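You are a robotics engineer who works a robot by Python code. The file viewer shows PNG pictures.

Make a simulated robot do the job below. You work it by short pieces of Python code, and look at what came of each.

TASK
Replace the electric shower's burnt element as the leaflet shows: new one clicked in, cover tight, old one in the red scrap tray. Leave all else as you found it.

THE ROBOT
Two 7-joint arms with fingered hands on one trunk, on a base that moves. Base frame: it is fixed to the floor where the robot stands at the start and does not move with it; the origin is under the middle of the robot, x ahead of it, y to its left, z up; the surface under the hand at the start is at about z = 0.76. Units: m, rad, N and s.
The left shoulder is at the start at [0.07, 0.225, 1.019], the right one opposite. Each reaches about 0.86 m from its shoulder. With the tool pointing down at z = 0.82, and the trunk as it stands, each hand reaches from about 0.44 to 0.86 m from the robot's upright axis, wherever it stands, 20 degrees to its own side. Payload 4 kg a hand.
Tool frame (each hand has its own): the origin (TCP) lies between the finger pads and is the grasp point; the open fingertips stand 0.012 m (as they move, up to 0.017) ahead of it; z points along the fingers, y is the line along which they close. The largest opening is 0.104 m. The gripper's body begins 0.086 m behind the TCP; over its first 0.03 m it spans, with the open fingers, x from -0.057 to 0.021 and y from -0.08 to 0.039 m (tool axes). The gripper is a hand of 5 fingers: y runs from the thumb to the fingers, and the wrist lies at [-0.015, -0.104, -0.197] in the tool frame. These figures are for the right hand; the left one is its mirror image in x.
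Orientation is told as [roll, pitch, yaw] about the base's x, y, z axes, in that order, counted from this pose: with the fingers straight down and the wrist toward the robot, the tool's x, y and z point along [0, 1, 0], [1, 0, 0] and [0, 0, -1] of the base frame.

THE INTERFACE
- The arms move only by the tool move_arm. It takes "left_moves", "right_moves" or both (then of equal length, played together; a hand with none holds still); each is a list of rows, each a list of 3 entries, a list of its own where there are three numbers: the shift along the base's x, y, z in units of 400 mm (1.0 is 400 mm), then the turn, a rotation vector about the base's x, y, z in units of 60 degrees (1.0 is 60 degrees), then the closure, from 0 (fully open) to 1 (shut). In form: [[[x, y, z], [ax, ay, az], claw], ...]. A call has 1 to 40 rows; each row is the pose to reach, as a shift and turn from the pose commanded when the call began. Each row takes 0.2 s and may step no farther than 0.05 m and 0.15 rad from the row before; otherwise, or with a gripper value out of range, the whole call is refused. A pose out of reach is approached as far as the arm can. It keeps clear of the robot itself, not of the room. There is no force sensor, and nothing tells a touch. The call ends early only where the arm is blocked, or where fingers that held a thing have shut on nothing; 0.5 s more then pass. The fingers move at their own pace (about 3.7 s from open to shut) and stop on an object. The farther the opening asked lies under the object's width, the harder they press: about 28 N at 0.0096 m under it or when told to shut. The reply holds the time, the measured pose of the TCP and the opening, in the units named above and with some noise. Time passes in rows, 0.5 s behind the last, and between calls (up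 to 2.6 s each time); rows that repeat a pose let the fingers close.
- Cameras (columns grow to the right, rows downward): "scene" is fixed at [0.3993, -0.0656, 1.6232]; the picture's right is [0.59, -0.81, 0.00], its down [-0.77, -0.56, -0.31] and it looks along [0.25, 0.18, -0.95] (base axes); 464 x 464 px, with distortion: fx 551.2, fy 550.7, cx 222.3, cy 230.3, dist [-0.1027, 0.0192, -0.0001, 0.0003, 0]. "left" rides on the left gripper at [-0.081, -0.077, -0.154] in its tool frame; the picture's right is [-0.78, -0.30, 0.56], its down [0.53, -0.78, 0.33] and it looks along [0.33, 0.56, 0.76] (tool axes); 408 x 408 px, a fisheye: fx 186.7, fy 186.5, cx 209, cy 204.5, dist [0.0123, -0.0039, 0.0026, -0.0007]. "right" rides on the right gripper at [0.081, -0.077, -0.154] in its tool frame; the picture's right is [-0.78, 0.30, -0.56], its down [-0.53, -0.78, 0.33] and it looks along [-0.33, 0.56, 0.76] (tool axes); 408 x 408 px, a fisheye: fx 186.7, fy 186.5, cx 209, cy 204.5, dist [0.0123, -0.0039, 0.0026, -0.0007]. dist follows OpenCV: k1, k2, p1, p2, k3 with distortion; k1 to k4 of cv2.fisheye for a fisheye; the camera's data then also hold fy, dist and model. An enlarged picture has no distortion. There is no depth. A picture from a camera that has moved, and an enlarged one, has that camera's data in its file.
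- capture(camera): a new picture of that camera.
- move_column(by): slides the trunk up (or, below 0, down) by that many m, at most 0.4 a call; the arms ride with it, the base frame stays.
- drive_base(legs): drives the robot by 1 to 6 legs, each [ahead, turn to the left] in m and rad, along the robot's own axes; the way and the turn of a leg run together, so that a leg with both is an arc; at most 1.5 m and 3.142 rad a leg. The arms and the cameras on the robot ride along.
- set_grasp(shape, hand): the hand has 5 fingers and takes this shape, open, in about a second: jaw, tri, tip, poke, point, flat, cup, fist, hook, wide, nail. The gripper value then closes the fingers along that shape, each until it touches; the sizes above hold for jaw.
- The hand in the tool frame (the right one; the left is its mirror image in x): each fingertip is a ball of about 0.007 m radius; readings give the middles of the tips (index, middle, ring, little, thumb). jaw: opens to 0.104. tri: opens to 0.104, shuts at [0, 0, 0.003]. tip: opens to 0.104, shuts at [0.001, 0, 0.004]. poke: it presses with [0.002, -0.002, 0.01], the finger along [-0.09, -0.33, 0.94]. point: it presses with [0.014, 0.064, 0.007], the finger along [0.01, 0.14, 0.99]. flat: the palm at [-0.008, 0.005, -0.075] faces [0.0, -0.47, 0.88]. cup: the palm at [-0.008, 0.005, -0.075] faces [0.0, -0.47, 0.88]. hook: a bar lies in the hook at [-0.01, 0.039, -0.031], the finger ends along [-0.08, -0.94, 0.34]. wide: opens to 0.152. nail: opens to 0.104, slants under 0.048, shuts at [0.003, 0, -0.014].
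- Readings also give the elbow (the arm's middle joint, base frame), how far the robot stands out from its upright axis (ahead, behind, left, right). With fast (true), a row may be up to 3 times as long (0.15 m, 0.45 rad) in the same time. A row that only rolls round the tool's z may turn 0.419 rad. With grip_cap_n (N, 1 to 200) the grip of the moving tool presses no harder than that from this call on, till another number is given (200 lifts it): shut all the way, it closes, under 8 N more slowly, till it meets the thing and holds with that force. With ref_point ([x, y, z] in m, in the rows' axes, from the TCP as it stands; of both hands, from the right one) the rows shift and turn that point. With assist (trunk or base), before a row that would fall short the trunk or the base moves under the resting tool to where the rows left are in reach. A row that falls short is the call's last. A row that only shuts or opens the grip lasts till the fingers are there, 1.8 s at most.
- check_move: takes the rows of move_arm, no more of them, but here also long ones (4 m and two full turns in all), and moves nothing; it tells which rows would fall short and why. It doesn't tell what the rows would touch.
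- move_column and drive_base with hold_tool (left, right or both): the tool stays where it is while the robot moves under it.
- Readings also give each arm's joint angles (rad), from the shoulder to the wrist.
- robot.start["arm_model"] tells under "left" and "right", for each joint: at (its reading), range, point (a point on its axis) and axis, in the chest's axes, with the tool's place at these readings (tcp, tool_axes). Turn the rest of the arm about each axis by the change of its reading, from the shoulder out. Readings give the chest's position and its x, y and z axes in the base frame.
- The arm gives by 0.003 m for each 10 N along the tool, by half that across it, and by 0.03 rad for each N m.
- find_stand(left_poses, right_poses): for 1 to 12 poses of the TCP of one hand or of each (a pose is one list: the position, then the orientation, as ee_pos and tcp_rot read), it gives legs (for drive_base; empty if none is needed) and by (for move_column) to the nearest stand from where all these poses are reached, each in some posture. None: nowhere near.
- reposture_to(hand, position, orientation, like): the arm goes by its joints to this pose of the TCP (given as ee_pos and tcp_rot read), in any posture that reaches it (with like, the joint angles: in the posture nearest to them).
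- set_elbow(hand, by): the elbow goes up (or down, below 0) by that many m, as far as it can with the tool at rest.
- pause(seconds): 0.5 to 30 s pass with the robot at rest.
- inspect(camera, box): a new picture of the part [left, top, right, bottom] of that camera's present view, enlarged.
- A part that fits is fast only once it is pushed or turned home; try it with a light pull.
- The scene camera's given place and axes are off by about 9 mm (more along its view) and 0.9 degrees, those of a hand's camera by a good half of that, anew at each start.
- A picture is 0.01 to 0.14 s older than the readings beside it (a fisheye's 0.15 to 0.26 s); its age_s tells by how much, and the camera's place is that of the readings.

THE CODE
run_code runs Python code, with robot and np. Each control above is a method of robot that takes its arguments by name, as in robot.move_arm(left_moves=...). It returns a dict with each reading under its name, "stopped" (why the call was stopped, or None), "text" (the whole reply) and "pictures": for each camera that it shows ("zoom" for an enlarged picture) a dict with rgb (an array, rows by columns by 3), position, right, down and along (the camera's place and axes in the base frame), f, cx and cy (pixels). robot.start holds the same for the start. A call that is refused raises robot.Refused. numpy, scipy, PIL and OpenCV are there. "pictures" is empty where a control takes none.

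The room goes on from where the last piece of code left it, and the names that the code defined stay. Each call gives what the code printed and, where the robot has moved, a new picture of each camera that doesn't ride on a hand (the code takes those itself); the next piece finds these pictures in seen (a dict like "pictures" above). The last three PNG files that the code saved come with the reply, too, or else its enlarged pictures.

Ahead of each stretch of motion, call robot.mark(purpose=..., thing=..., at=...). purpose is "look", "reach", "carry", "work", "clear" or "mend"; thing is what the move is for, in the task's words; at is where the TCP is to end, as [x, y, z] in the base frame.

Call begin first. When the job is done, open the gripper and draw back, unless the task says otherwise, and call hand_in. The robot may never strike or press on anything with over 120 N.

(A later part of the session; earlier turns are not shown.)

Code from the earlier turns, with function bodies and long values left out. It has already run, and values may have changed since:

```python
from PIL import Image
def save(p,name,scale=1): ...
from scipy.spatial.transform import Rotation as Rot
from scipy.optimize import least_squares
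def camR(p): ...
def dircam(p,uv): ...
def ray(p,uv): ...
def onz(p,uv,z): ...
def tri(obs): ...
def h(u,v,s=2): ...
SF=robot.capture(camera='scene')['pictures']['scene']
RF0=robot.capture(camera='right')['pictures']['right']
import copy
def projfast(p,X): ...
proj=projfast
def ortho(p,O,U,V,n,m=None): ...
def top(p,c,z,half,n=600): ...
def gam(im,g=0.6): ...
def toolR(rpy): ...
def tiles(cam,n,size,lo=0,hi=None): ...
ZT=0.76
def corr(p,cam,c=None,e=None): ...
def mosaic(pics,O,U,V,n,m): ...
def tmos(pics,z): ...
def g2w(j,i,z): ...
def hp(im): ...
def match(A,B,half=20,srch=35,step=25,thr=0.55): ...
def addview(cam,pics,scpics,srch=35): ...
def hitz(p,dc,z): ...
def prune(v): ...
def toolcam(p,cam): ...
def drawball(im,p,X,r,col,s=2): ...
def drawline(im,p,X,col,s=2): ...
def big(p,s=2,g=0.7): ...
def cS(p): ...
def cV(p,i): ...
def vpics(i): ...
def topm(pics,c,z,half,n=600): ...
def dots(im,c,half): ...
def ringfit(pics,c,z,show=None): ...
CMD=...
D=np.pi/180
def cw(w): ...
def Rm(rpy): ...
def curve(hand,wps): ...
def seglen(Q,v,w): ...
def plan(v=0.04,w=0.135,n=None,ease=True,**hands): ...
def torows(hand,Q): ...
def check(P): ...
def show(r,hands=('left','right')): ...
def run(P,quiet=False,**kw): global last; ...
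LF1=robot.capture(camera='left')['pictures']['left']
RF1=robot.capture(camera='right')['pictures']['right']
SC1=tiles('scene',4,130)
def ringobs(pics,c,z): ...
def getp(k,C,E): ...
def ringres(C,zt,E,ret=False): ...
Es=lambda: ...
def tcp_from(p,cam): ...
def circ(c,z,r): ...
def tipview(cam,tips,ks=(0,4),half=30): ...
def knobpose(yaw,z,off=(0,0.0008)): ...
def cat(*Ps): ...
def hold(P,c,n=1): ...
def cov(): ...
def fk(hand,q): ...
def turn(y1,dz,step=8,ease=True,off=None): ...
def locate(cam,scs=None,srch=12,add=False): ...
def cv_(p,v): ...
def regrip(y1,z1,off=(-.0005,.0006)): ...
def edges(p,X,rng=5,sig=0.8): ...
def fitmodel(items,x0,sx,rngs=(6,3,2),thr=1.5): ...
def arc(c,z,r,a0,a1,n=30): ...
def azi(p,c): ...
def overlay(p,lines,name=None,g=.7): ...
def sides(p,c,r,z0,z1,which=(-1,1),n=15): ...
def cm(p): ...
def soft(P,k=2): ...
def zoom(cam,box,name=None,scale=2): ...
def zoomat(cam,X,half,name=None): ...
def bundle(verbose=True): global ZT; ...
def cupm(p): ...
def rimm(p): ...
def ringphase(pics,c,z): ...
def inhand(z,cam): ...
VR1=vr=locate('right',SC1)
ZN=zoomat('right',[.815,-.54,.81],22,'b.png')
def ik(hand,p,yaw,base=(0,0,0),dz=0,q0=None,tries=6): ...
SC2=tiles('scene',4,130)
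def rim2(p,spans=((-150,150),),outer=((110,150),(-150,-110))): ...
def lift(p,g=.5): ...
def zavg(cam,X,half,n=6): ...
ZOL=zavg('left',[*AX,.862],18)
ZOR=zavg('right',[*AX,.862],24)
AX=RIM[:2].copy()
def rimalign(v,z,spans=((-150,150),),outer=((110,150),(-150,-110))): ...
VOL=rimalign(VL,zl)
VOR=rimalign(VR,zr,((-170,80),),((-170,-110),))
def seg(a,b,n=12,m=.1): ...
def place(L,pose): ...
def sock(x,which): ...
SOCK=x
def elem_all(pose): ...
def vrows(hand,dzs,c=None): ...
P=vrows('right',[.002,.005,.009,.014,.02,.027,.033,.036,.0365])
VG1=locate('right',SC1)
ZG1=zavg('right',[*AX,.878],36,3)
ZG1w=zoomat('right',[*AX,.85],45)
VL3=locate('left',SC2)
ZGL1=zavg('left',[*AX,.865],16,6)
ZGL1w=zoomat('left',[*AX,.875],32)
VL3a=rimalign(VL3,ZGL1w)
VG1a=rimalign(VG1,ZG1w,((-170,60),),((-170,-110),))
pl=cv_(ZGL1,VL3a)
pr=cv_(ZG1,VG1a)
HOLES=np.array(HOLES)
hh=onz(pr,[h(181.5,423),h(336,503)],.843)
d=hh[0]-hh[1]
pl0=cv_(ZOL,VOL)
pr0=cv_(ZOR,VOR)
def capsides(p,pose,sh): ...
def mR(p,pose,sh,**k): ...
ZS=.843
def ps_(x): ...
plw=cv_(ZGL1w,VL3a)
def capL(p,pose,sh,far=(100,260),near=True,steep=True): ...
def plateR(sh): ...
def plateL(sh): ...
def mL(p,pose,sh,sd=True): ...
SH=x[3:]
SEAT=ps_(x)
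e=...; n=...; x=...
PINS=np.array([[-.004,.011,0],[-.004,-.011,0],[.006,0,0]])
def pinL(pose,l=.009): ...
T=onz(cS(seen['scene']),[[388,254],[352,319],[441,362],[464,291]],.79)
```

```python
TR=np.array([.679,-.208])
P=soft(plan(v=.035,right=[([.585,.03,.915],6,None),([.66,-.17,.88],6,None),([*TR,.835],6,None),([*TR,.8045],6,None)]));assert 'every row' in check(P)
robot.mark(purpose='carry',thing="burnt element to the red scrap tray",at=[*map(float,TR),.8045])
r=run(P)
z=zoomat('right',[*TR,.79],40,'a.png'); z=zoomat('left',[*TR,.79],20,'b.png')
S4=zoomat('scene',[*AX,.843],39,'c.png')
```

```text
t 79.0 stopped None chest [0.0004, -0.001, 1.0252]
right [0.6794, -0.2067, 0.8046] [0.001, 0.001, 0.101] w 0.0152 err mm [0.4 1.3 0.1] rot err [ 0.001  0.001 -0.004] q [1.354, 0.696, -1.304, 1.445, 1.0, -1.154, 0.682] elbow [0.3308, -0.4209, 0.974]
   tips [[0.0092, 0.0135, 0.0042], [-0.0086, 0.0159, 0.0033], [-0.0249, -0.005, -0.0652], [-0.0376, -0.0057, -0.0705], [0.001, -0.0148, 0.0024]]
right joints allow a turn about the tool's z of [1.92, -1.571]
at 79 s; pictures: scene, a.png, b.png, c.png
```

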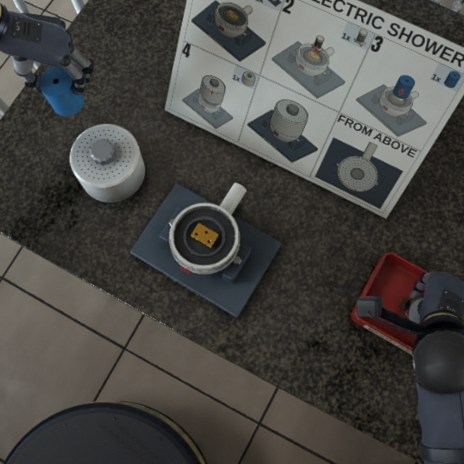

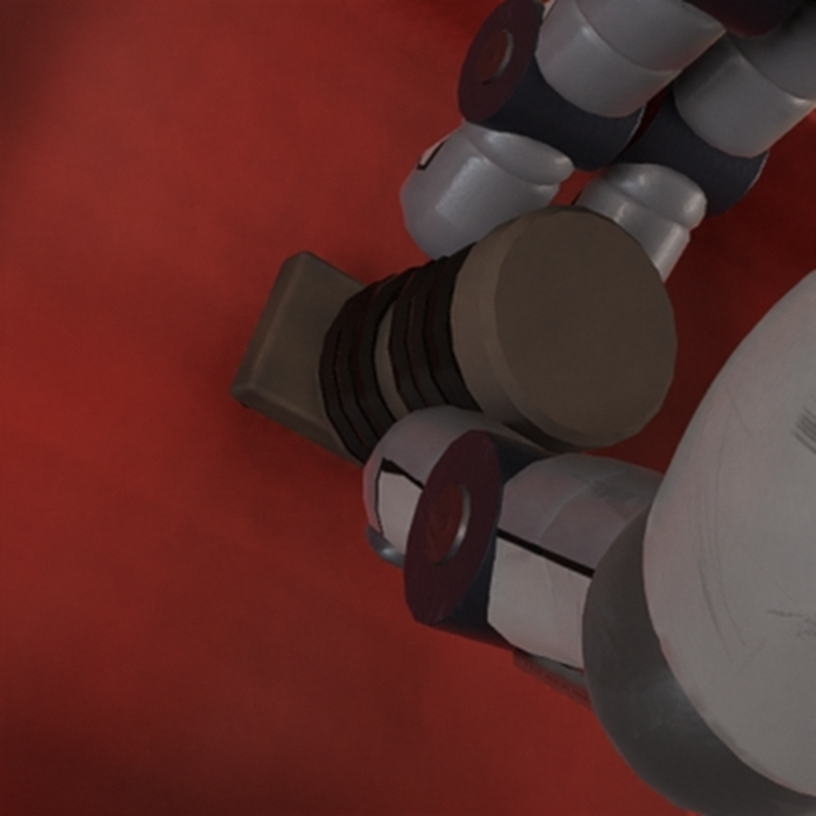

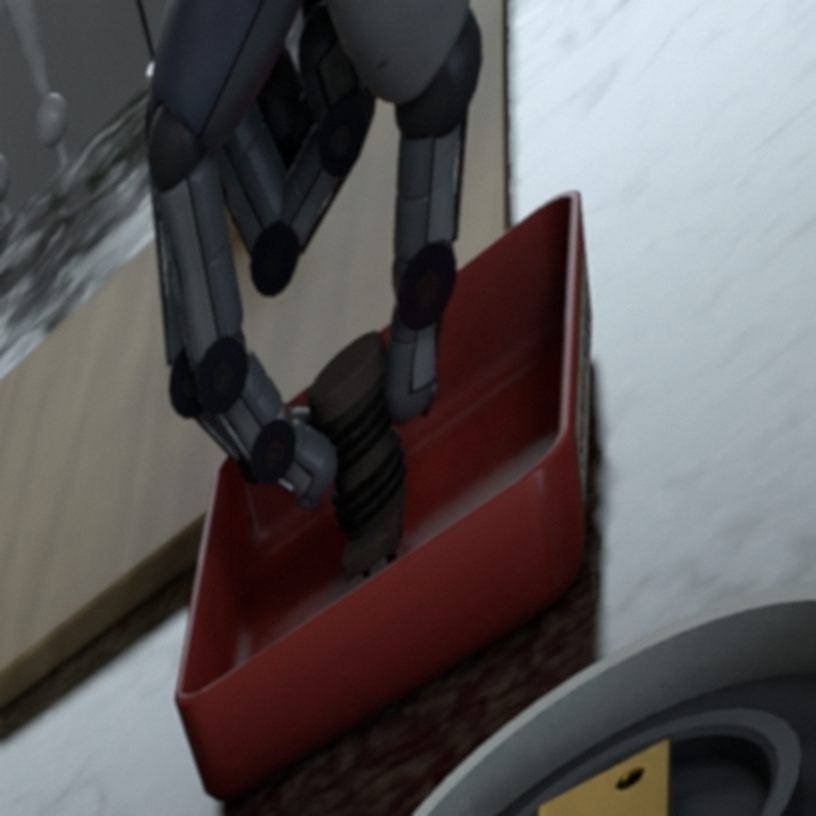

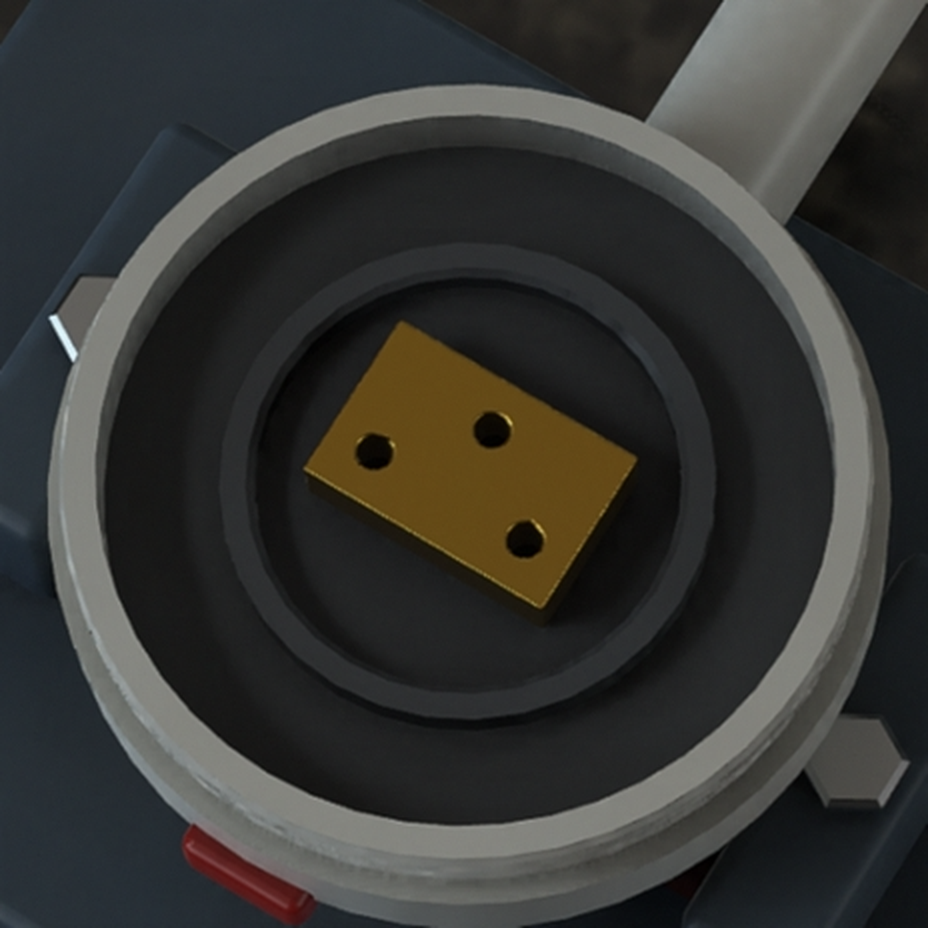

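```python
a=cV(RF0,1);b=cV(RF1,3)
print('seat corner',tri([(a,h(531,717)),(b,h(511,601))]))
print('seat',onz(b,[h(420,670),h(455,752),h(535,712),h(511,601)],.46))
print('foot',tri([(a,h(355,687)),(b,h(325,622))]))
print('back top (left cam)',onz(cV(LF1,2),[h(92,440),h(130,395)],.9),onz(cV(LF1,2),[h(92,440),h(130,395)],1.0))
print('base front',[onz(cS(SF),[100,403],z) for z in (.1,.3)])
print('edge',onz(cS(SF),[[0,234],[170,328]],ZT),onz(b,[h(100,632),h(330,600)],ZT))
for bx in (.15,.165):
    print(bx,ik('right',[.8137,-.541,.815],8,(bx,0,0),.006),ik('right',[.8137,-.541,.89],8,(bx,0,0),.006),ik('left',CMD['left']['p'],-50,(bx,0,0)))
    print([ (y,ik('left',[*AX,.92],y,(bx,0,0))[0]) for y in (-160,-130,-90,0,60,100,130)])
```

```text
seat corner (array([ 0.3868, -0.9439,  0.4172]), [0.0026, 0.0026])
seat [[ 0.2912 -0.6292  0.46  ]
 [ 0.0595 -0.7033  0.46  ]
 [ 0.0616 -0.969   0.46  ]
 [ 0.3944 -0.8996  0.46  ]]
foot (array([ 0.347 , -0.5626,  0.1096]), [0.0007, 0.0007])
back top (left cam) [[ 0.1333 -2.0773  0.9   ]
 [ 0.1457 -1.0996  0.9   ]] [[ 0.3633 -0.9649  1.    ]
 [ 0.3696 -0.4641  1.    ]]
base front [array([0.1821, 0.1941, 0.1   ]), array([0.2111, 0.161 , 0.3   ])]
edge [[0.3775 0.3912 0.7635]
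 [0.431  0.0715 0.7635]] [[ 0.466  -0.1358  0.7635]
 [ 0.5002 -0.3422  0.7635]]
0.15 (0.0, array([ 1.19,  0.93, -0.77,  0.83,  1.31, -1.17, -0.41])) (0.0, array([ 1.48,  0.97, -1.09,  0.8 ,  1.47, -1.22, -0.37])) (0.001, array([ 1.61,  1.53, -1.42,  1.74,  2.01, -1.25, -0.69]))
[(-160, 0.0), (-130, 0.0), (-90, 0.0), (0, 0.0), (60, 0.0), (100, 0.0), (130, 0.0)]
0.165 (0.0, array([ 1.28,  1.04, -1.06,  0.93,  1.51, -1.07, -0.34])) (0.0, array([ 1.69,  1.06, -1.55,  0.91,  1.74, -1.09, -0.33])) (0.0, array([ 1.63,  1.58, -1.44,  1.79,  2.01, -1.25, -0.69]))
[(-160, 0.0), (-130, 0.0), (-90, 0.0), (0, 0.0), (60, 0.0), (100, 0.0), (130, 0.0)]
at 79 s; pictures: none, as the robot has not moved
```

```python
NE=np.array([.8137,-.541])
s=CMD['right']; P0={'right':np.array([np.r_[s['p'],s['rpy'],cw(.046)]])}
c0=s['c']; s['c']=cw(.046)
P1=plan(v=.04,right=[([TR[0],TR[1]-.002,.845],6,None),([.668,-.30,.885],7,cw(.05)),([NE[0]-.167,NE[1],.875],8,None)])
s['c']=c0; P=cat(P0,P1); assert 'every row' in check(P)
robot.mark(purpose='clear',thing="burnt element in the red scrap tray",at=list(map(float,P['right'][-1,:3])))
r=run(P)
robot.mark(purpose='reach',thing="new element",at=[*map(float,NE),.816])
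r=robot.drive_base(legs=[[0.165,0]],hold_tool='left'); last=r; show(r); print(r['robot x, y, heading'])
save(robot.capture(camera='right')['pictures']['right'],'a.png',2)
zoom('scene',[340,240,464,375],'c.png')
```

```text
t 83.1 stopped None chest [0.0002, -0.0003, 1.0276]
right [0.6479, -0.5403, 0.8754] [0.002, -0.001, 0.136] w 0.0494 err mm [1.2 0.7 0.4] rot err [ 0.002 -0.001 -0.004] q [1.41, 1.049, -1.084, 0.941, 1.489, -1.18, -0.312] elbow [0.2495, -0.5034, 1.007]
   tips [[0.0081, 0.032, 0.0042], [-0.0083, 0.0321, 0.0037], [-0.0252, -0.0074, -0.0559], [-0.0365, -0.0072, -0.0618], [0.0004, -0.0329, 0.0032]]
right joints allow a turn about the tool's z of [2.094, -0.524]
t 87.1 stopped None chest [0.1651, 0.0007, 1.0264]
left [0.6099, 0.4203, 0.885] [0.002, 0.001, -0.872] w 0.0409 err mm [-0.1  0.3 -0. ] rot err [ 0.002 -0.001  0.001] q [1.854, 1.58, -1.681, 1.791, 2.009, -1.229, -0.696] elbow [0.2522, 0.5586, 1.0306]
   tips [[-0.0087, 0.025, 0.0039], [0.0089, 0.0249, 0.0044], [0.0245, -0.0035, -0.066], [0.0364, -0.0057, -0.0711], [0.0005, -0.0345, 0.0028]]
right [0.8102, -0.5407, 0.8754] [0.001, -0.001, 0.135] w 0.0494 err mm [163.5   0.3   0.4] rot err [ 0.001 -0.001 -0.005] q [1.41, 1.052, -1.084, 0.942, 1.487, -1.18, -0.311] elbow [0.4135, -0.5028, 1.0083]
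   tips [[0.0081, 0.032, 0.0042], [-0.0083, 0.0321, 0.0037], [-0.0252, -0.0074, -0.0559], [-0.0365, -0.0072, -0.0618], [0.0004, -0.0329, 0.0032]]
[0.1638, -0.0009, 0.003]
at 87 s; pictures: scene, a.png, c.png
```

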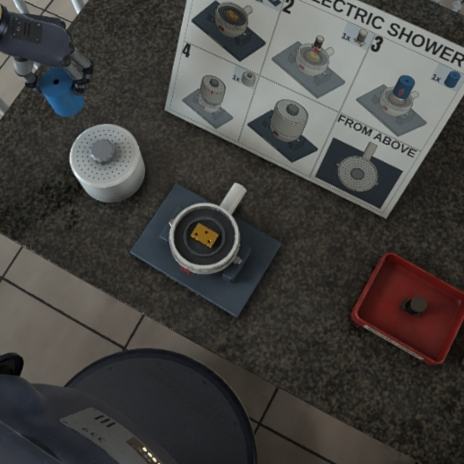

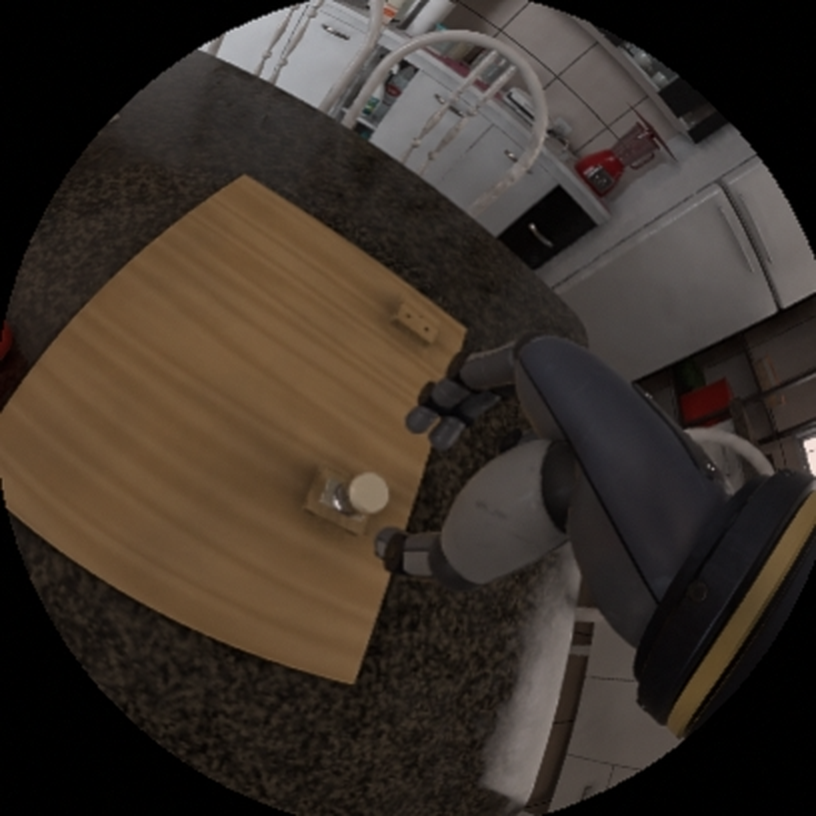

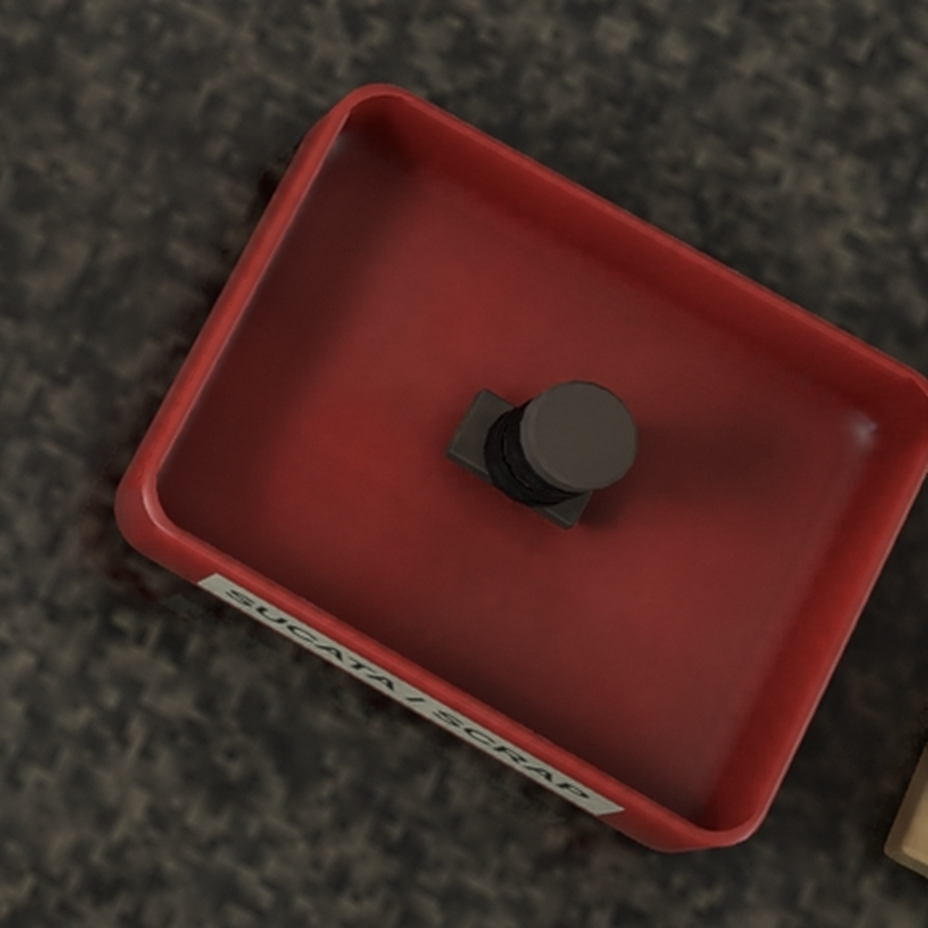

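```python
CMD['right']['p']=CMD['right']['p']+[.1645,0,0]
SC3=tiles('scene',4,130)
ZN2=zavg('right',[*NE,.805],26,4); pr=corr(ZN2,'right'); print(tcp_from(ZN2,'right'),CMD['right'])
pn=cv_(ZN,VR1)
im=overlay(pr,[],None,.7)
print(proj(pr,[*NE,.8296])*2)
x0=np.r_[NE,.784,0,0,8*D]
Image.fromarray(np.hstack([overlay(pr,mR(pr,x0,SH),None,.7),overlay(pn,mL(pn,x0,SH),None,.7)])).save('a.png'); Image.fromarray(im).save('b.png')
```

```text
(array([ 0.8103, -0.5411,  0.8762]), array([-0.0015, -0.0034,  0.1347])) {'p': array([ 0.8112, -0.541 ,  0.875 ]), 'rpy': array([0.    , 0.    , 0.1396]), 'c': 0.5192307692307692}
[[557.078  339.5831]]
at 87 s; pictures: a.png, b.png
```

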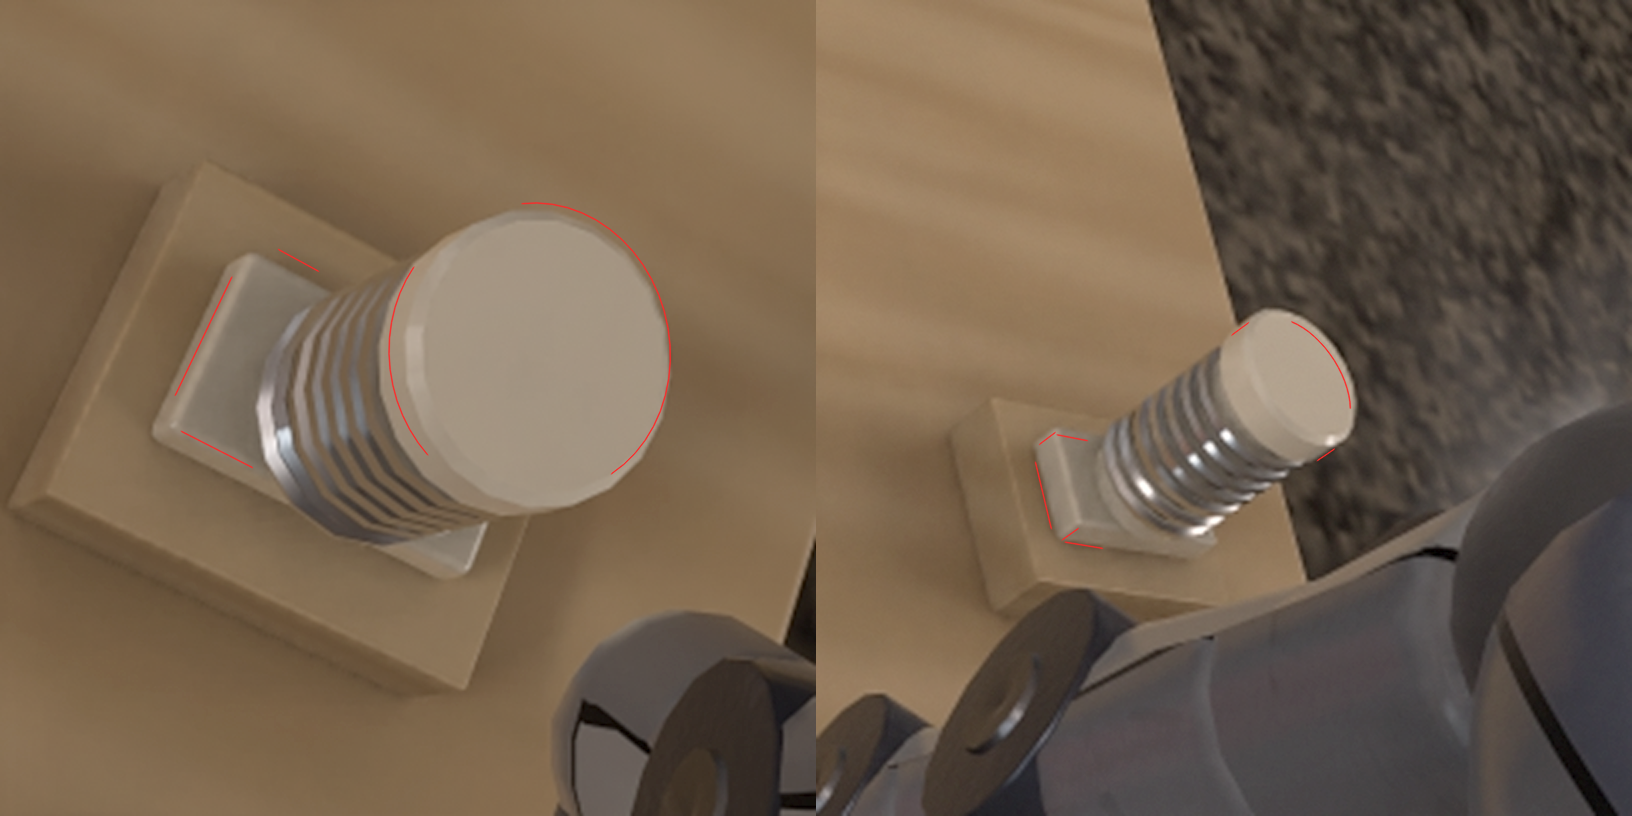

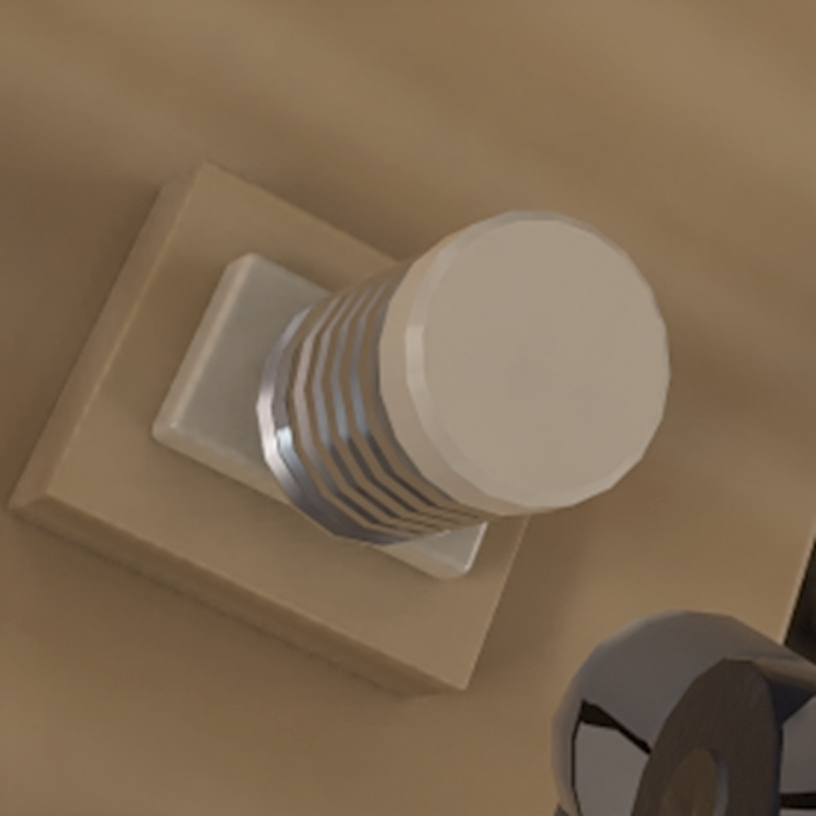

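```python
def mR2(p,pose,sh): 
    A,B,T,A2=sh[3:7]; return mR(p,pose,sh)+place([seg([-A,-B+.001,.0005],[-A,-.0105,.0005],6)],pose)
for name,sh in (('same',SH),('flipped',np.r_[SH[:3],SH[6],SH[4:6],SH[3]])):
    f=lambda x:np.r_[x[:3],0,0,x[3]]
    x,e,n=fitmodel([(pr,lambda x:mR2(pr,f(x),sh))],[NE[0]-.0012,NE[1]+.0006,.785,8*D],[.003,.003,.003,.05],rngs=(5,3,2),thr=.5); print(name,x,x[3]/D,e,n)
    if name=='same': xs=x
def shv(d): return np.r_[SH[:3],SH[3]+d,SH[4:6],SH[6]-d]
x,e,n=fitmodel([(pr,lambda x:mR2(pr,f(x),shv(x[4]))),(pn,lambda x:mL(pn,f(x),shv(x[4])))],[*xs,0],[.003,.003,.003,.05,.003],rngs=(5,3,2),thr=.5); print('free foot offset',x,x[3]/D,e,n); NEWP=f(x)
Image.fromarray(np.hstack([overlay(pr,mR2(pr,f(x),shv(x[4])),None,.7),overlay(pn,mL(pn,f(x),shv(x[4])),None,.7)])).save('a.png')
for pp,y in (([*AX,.90],6),([*AX,.87],6)):
    print(check(plan(right=[([NE[0],NE[1],.816],8,None),([NE[0],NE[1],.88],8,None),([.65,-.2,.93],7,None),(pp,y,None)])))
```

```text
same [ 0.8105 -0.5394  0.7889  0.1548] 8.868483438177845 0.18 78
flipped [ 0.8106 -0.5395  0.7888  0.0293] 1.6805208893736523 0.25 54
free foot offset [ 0.8106 -0.5395  0.7888  0.1545  0.    ] 8.852865481821972 0.15 115
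every row is in reach
every row is in reach
at 87 s; pictures: scene, a.png
```

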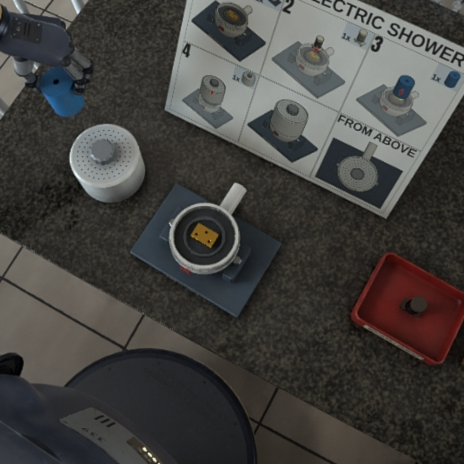

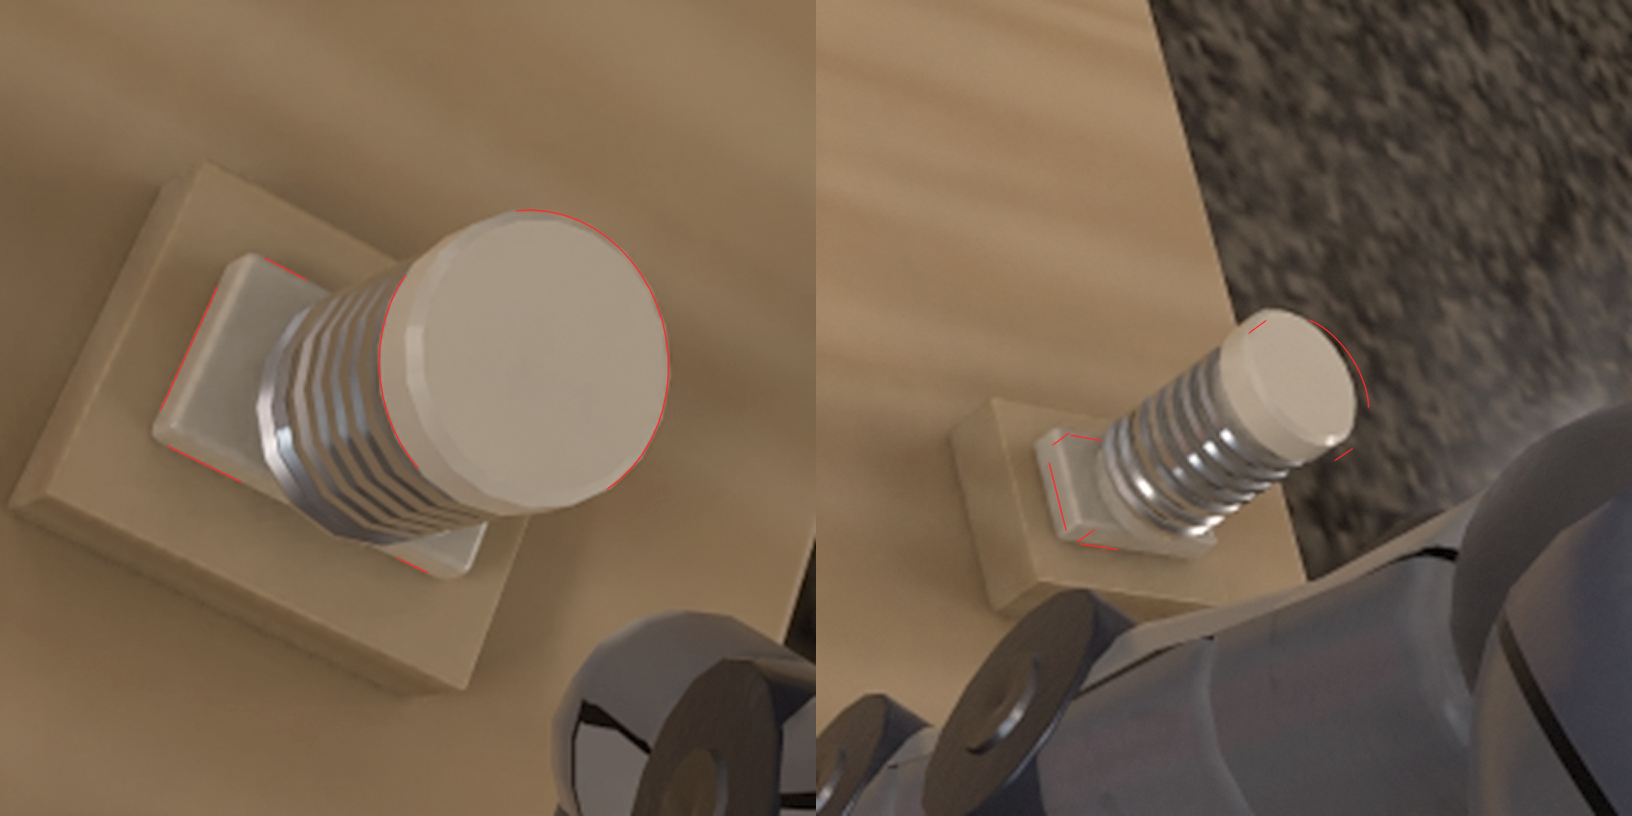

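```python
P=hold(plan(v=.022,right=[([.8112,-.5402,.8158],9,None)]),1.0,2); assert 'every row' in check(P)
robot.mark(purpose='reach',thing="new element",at=list(map(float,P['right'][-1,:3])))
r=run(P); NEWG=copy.deepcopy(CMD['right'])
ZH0=zavg('right',[.812,-.54,.802],32,3); overlay(ZH0,[],'a.png',.7)
assert .011<r['right_width']<.024
P=vrows('right',[.002,.005,.009,.014,.02,.027,.034,.038,.039])
robot.mark(purpose='carry',thing="new element to the socket",at=[*map(float,AX),.874])
r=run(P)
ZH1=zavg('right',[.812,-.54,.826],38,3); overlay(ZH1,[],'b.png',.7)
```

```text
t 90.9 stopped None chest [0.1654, 0.0007, 1.0263]
right [0.8113, -0.5396, 0.8153] [-0.002, -0.001, 0.152] w 0.0153 err mm [ 0.1  0.6 -0.5] rot err [-0.002 -0.001 -0.005] q [1.278, 1.052, -1.068, 0.944, 1.518, -1.07, -0.354] elbow [0.4095, -0.5028, 0.9841]
   tips [[0.0098, 0.0145, 0.003], [-0.0099, 0.0137, 0.0044], [-0.0255, -0.0068, -0.0631], [-0.0364, -0.0081, -0.068], [0.0011, -0.0151, 0.0031]]
right joints allow a turn about the tool's z of [2.094, -0.524]
t 93.0 stopped None chest [0.1655, 0.0006, 1.0263]
right [0.8118, -0.5407, 0.8546] [-0.002, -0.001, 0.152] w 0.0138 err mm [ 0.6 -0.5 -0.2] rot err [-0.002 -0.001 -0.005] q [1.353, 1.047, -1.052, 0.942, 1.491, -1.152, -0.339] elbow [0.413, -0.5001, 0.9953]
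   tips [[0.0088, 0.0142, 0.0023], [-0.0055, 0.0144, 0.0034], [-0.025, -0.0041, -0.0659], [-0.0371, -0.0051, -0.0702], [0.0003, -0.0163, 0.0021]]
right joints allow a turn about the tool's z of [2.094, -0.524]
at 93 s; pictures: scene, a.png, b.png
```

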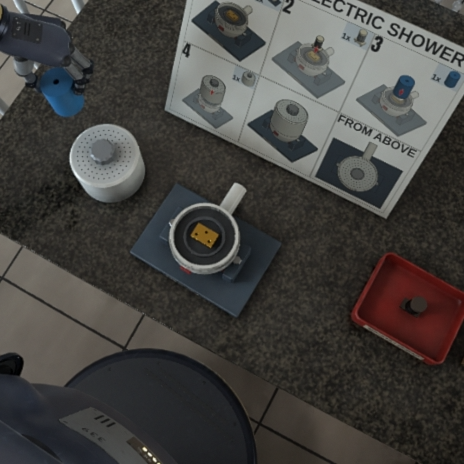

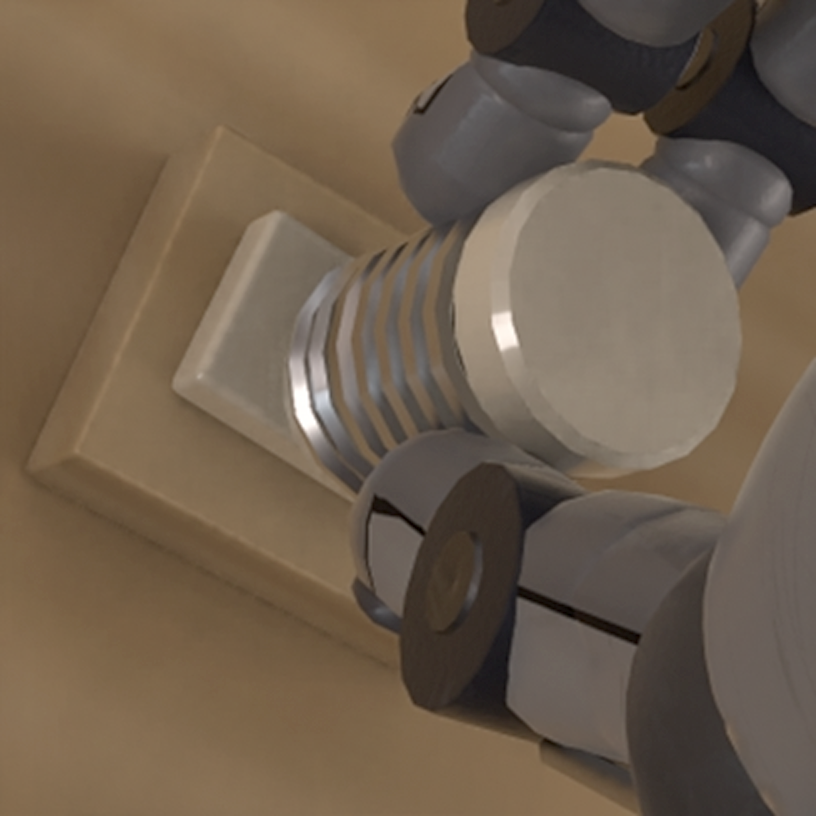

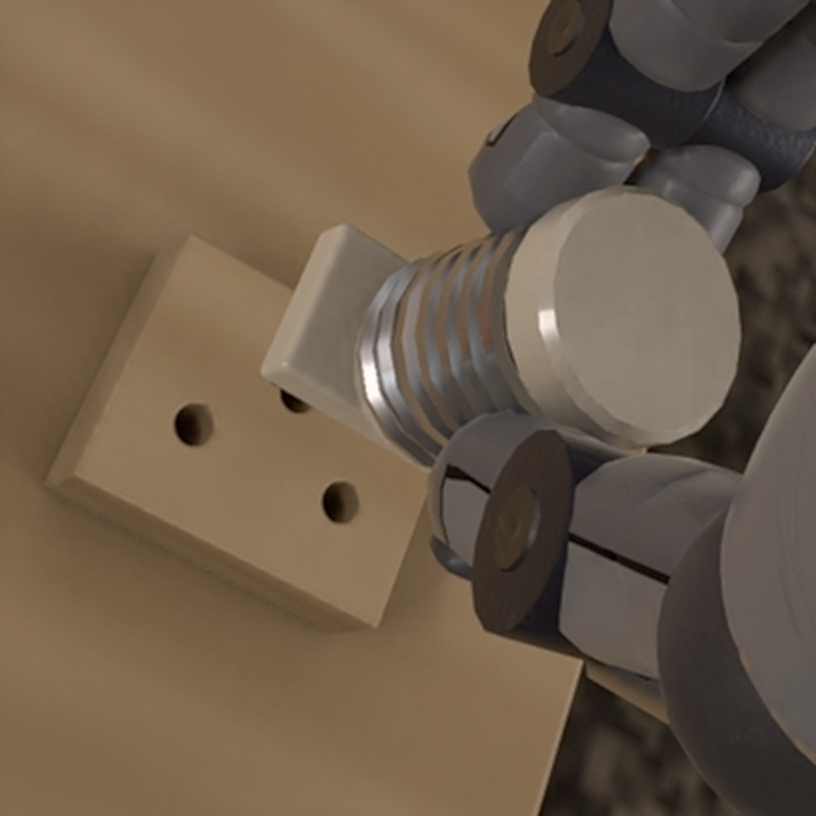

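```python
A_,B_,T_,A2_=SH[3:7]
KP=dict(top=[0,0,SH[0]],NL=[-A_+.0005,B_-.0005,T_-.0003],FL=[A2_-.0005,B_-.0005,T_-.0003],NLb=[-A_+.0002,B_-.0002,.0003],pinL=[-.004,.011,-.008],pinM=[.006,0,-.008],FLb=[A2_-.0003,B_-.0003,.0003])
def kpfit(obs,x0):
    f=lambda x:np.r_[np.concatenate([(proj(p,place([np.array([KP[k]])],x)[0])[0]-h(*uv)) for p,k,uv in obs]),(x-x0)/[.002,.002,.001,.06,.06,.1]]
    return least_squares(f,x0,x_scale=[.001]*3+[.05]*3).x
q=inhand(ZH1,'right')
x=kpfit([(q,'top',(646,311)),(q,'NL',(283,367)),(q,'FL',(338,229)),(q,'NLb',(261,372))],np.array([.001,0,-.030,0,0,0])); print(x[:3],x[3:]/D)
x,e,n=fitmodel([(q,lambda x:mR(q,x,SH))],x,[.002,.002,.0004,.06,.06,.06],rngs=(4,3,2),thr=.6); print(x[:3],x[3:]/D,e,n); INH=x
overlay(q,mR(q,x,SH),'a.png')
yaw=6.3+0.27-INH[5]/D; print(yaw); assert abs(yaw-6)<10
P=soft(plan(v=.04,right=[([.77,-.44,.895],None,None),([.63,-.10,.925],None,None),([AX[0]+.004,AX[1]-.015,.92],yaw,None),([AX[0]-.001,AX[1],.905],yaw,None)]),3); print(len(P['right'])); assert 'every row' in check(P)
robot.mark(purpose='carry',thing="new element to the socket",at=[*map(float,AX),.874])
r=run(P)
def both(zc=.868,tag=None):
    vr=locate('right',SC3); vl=locate('left',SC3)
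    zr=zavg('right',[*AX,zc+.008],36,3); zrw=zoomat('right',[*AX,.85],50); zl=zavg('left',[*AX,zc],17,6); zlw=zavg('left',[*AX,zc+.005],32,3)
    vr2=rimalign(vr,zrw,((-170,50),),((-170,-110),)); vl2=rimalign(vl,zlw)
    return dict(vr=vr,vl=vl,vr2=vr2,vl2=vl2,r=cv_(zr,vr2),rw=cv_(zrw,vr2),l=cv_(zl,vl2),lw=cv_(zlw,vl2))
B1=both(); overlay(B1['r'],[],'b.png'); Image.fromarray(np.hstack([overlay(B1['l'],[],None,.6),overlay(B1['lw'],[],None,.6)])).save('c.png')
```

```text
[ 0.0006  0.0038 -0.0309] [ 3.8437 -0.8922  2.4072]
[-0.0006  0.004  -0.029 ] [ 3.2322 -0.2085 -0.2809] 0.04 73
6.850940741373673
22
t 97.8 stopped None chest [0.1654, 0.0008, 1.0269]
right [0.5624, 0.1053, 0.9048] [-0.001, -0.005, 0.111] w 0.0135 err mm [-0.8  0.3 -0.2] rot err [-0.    -0.005 -0.009] q [1.815, 0.037, -1.515, 1.979, 1.19, -1.698, 1.803] elbow [0.5558, -0.2163, 1.1102]
   tips [[0.0107, 0.0168, 0.0043], [-0.009, 0.0072, 0.0009], [-0.025, -0.0041, -0.0659], [-0.0371, -0.0051, -0.0702], [0.003, -0.0132, 0.0026]]
right joints allow a turn about the tool's z of [1.571, -3.84]
right view 11 matches 169 median shift [-0.0009 -0.0006  0.    ]
  seen TCP [0.5637 0.1041 0.9045] minus cmd mm [ 0.5 -0.9 -0.5] rot err [-0.0005 -0.0056 -0.0085] n 159 e [-0.0002 -0.001  -0.0003  0.0012  0.0016  0.0006]
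left view 11 matches 88 median shift [-0.0004  0.0005  0.    ]
  seen TCP [0.6102 0.4192 0.884 ] minus cmd mm [ 0.2 -0.8 -1. ] rot err [-0.0013 -0.0014 -0.0027] n 88 e [-0.0002  0.0004 -0.0004 -0.0004  0.0006 -0.0002]
  rim shift mm [ 0.15  0.04 -0.28] 0.16 60
  rim shift mm [-0.19  1.32  0.78] 0.03 98
at 98 s; pictures: scene, a.png, b.png, c.png
```

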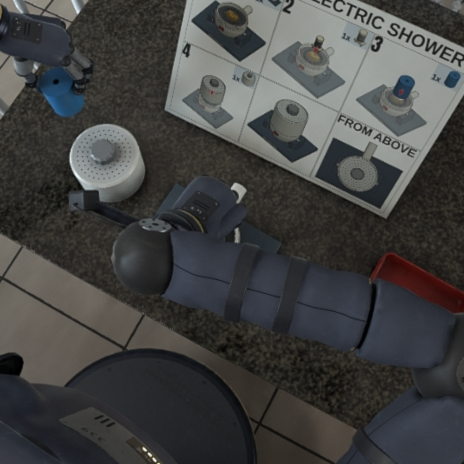

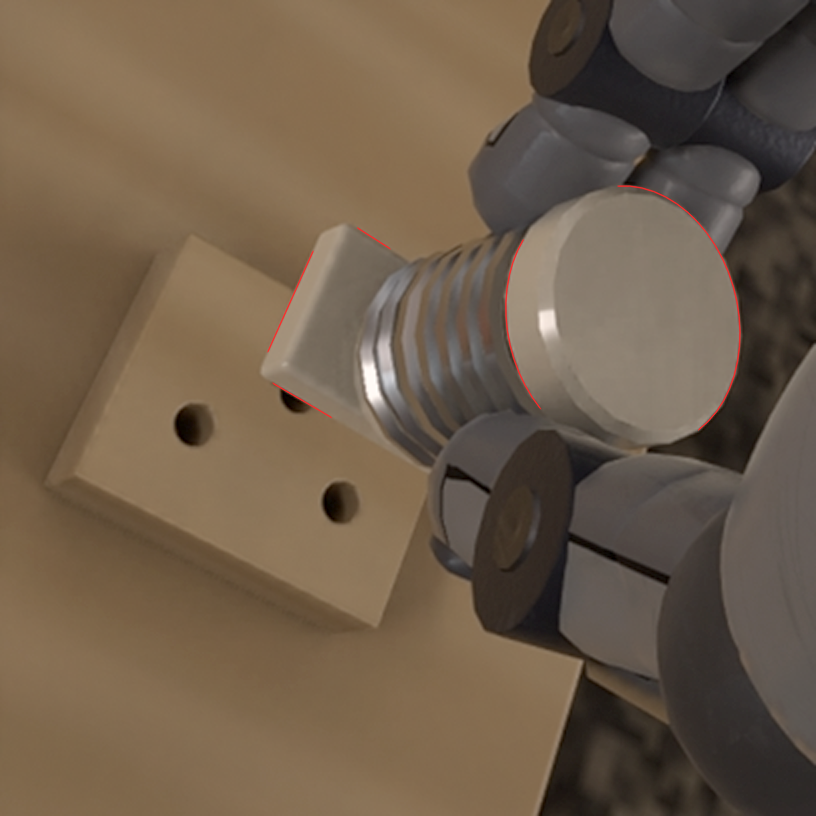

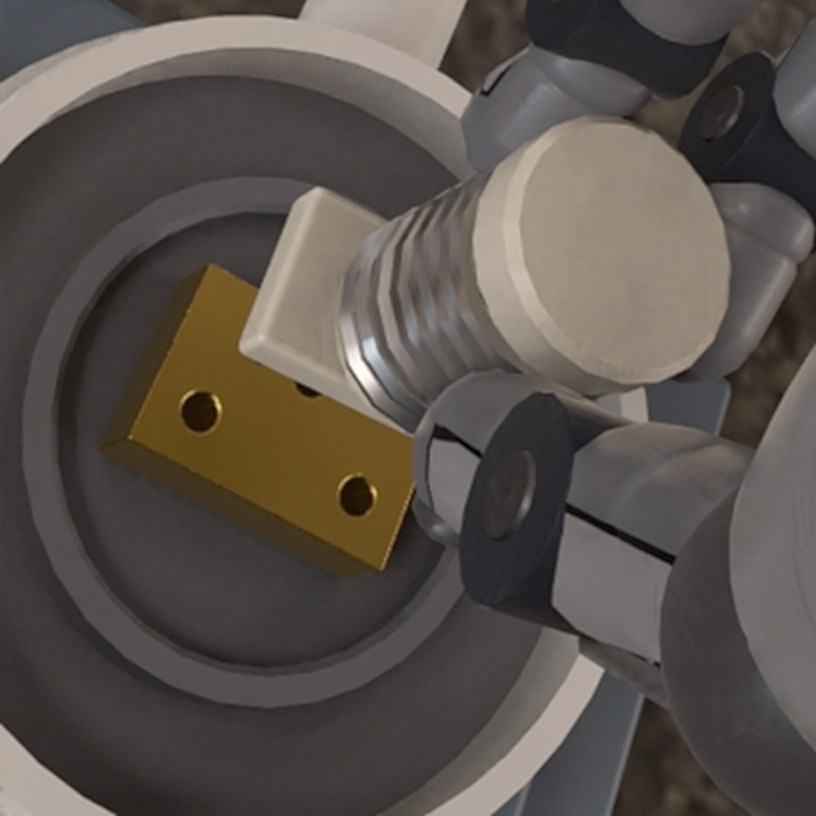

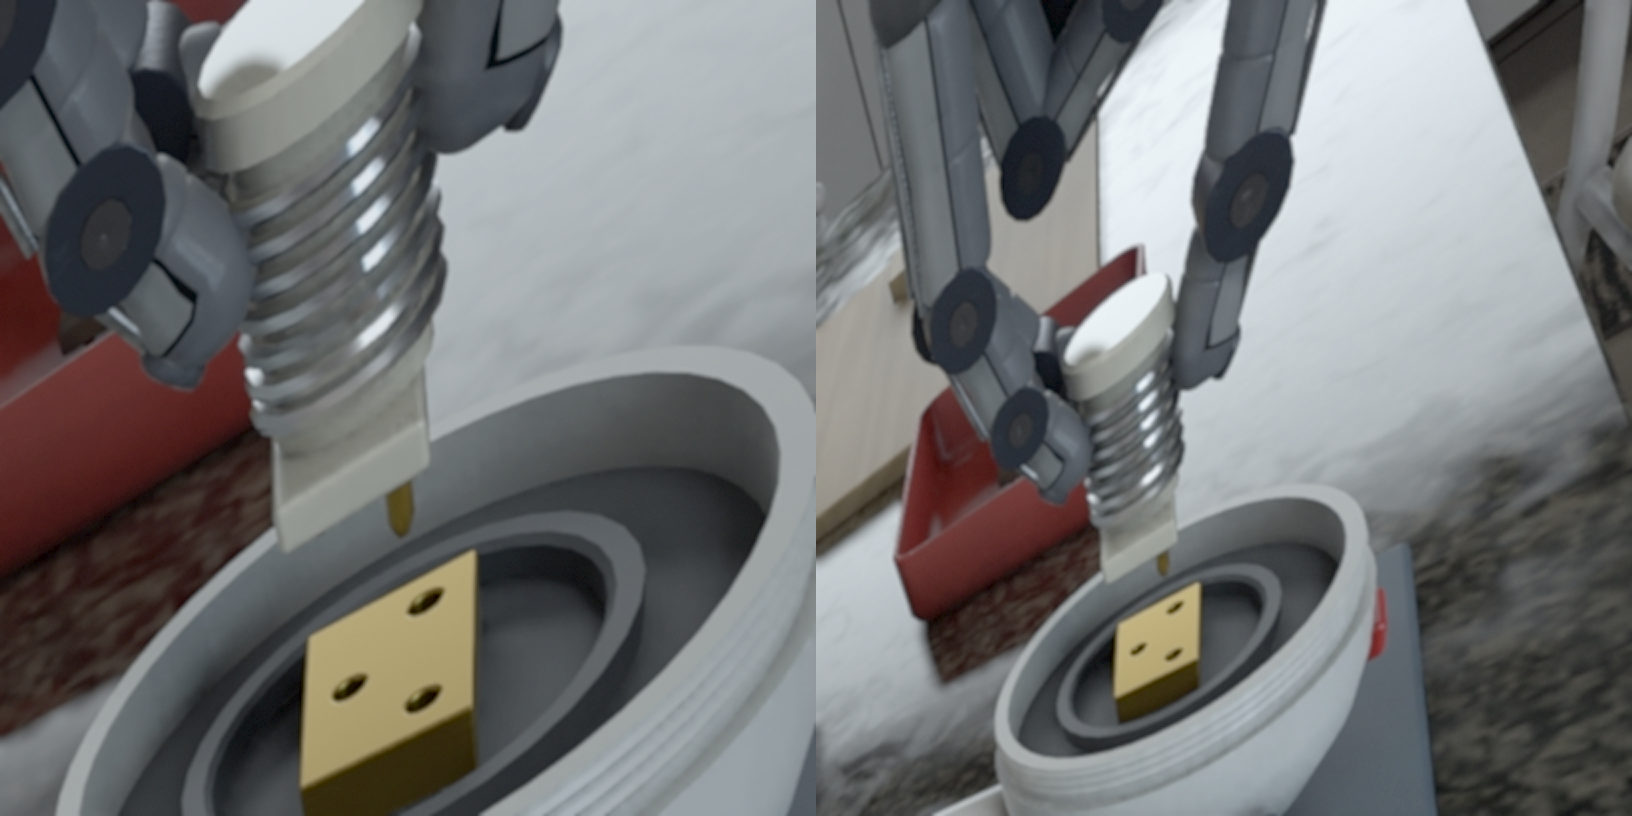

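```python
SEAT=np.r_[.5642,.1050,.8431,0,0,6.28*D]; HW=place([PINS],SEAT)[0]
pl,pr,plw=B1['l'],B1['r'],B1['lw']
print('holes l',(proj(pl,HW)+.5)*2-.5,'seen (422.5,698),(425.5,601),(349,687)'); print('holes r',(proj(pr,HW)+.5)*2-.5,'seen (201,412),(357,495)')
x=kpfit([(pr,'top',(626,249)),(pr,'NL',(262,340)),(pr,'FL',(316,191)),(pr,'NLb',(239,349)),(plw,'top',(1117-816,320)),(pl,'pinL',(403,537)),(pl,'FLb',(285,551)),(pl,'NLb',(428,463)),(pl,'NL',(423,424)),(pl,'FL',(279,506))],SEAT+[0,.006,.032,0,0,0]); print(x[:3],x[3:]/D)
def fitel(B,x0,rngs=(4,3,2)):
    x,e,n=fitmodel([(B['l'],lambda x:place(plateL(SH),x)),(B['lw'],lambda x:mL(B['lw'],x,SH,False)),(B['r'],lambda x:mR(B['r'],x,SH))],x0,[.003]*3+[.1]*3,rngs=rngs,thr=.6)
    print('element',x[:3],'off seat mm',np.round((x[:3]-SEAT[:3])*1000,2),'rot',x[3:]/D,e,n); v=B['vr']; print('  in tool',v['R'].T@(x[:3]-v['tcp']),'grip pt',v['R'].T@(place([np.array([[0,0,.027]])],x)[0][0]-v['tcp']))
    Image.fromarray(np.hstack([overlay(B['l'],mL(B['l'],x,SH)+pinL(x,.008),None,.6),overlay(B['r'],mR(B['r'],x,SH),None,.7)])).save('a.png'); return x
E1=fitel(B1,x)
```

```text
holes l [[421.7983 699.6332]
 [424.2887 602.4314]
 [348.5304 688.2864]] seen (422.5,698),(425.5,601),(349,687)
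holes r [[198.9794 411.8935]
 [356.5398 496.5591]
 [311.3779 377.8088]] seen (201,412),(357,495)
[0.5642 0.1104 0.8759] [-0.704  -0.0231 10.1912]
element [0.5639 0.1102 0.8759] off seat mm [-0.27  5.22 32.85] rot [-1.044   0.7663  8.6283] 0.21 160
  in tool [0.0061 0.0008 0.0286] grip pt [0.0065 0.0013 0.0016]
at 98 s; pictures: a.png
```

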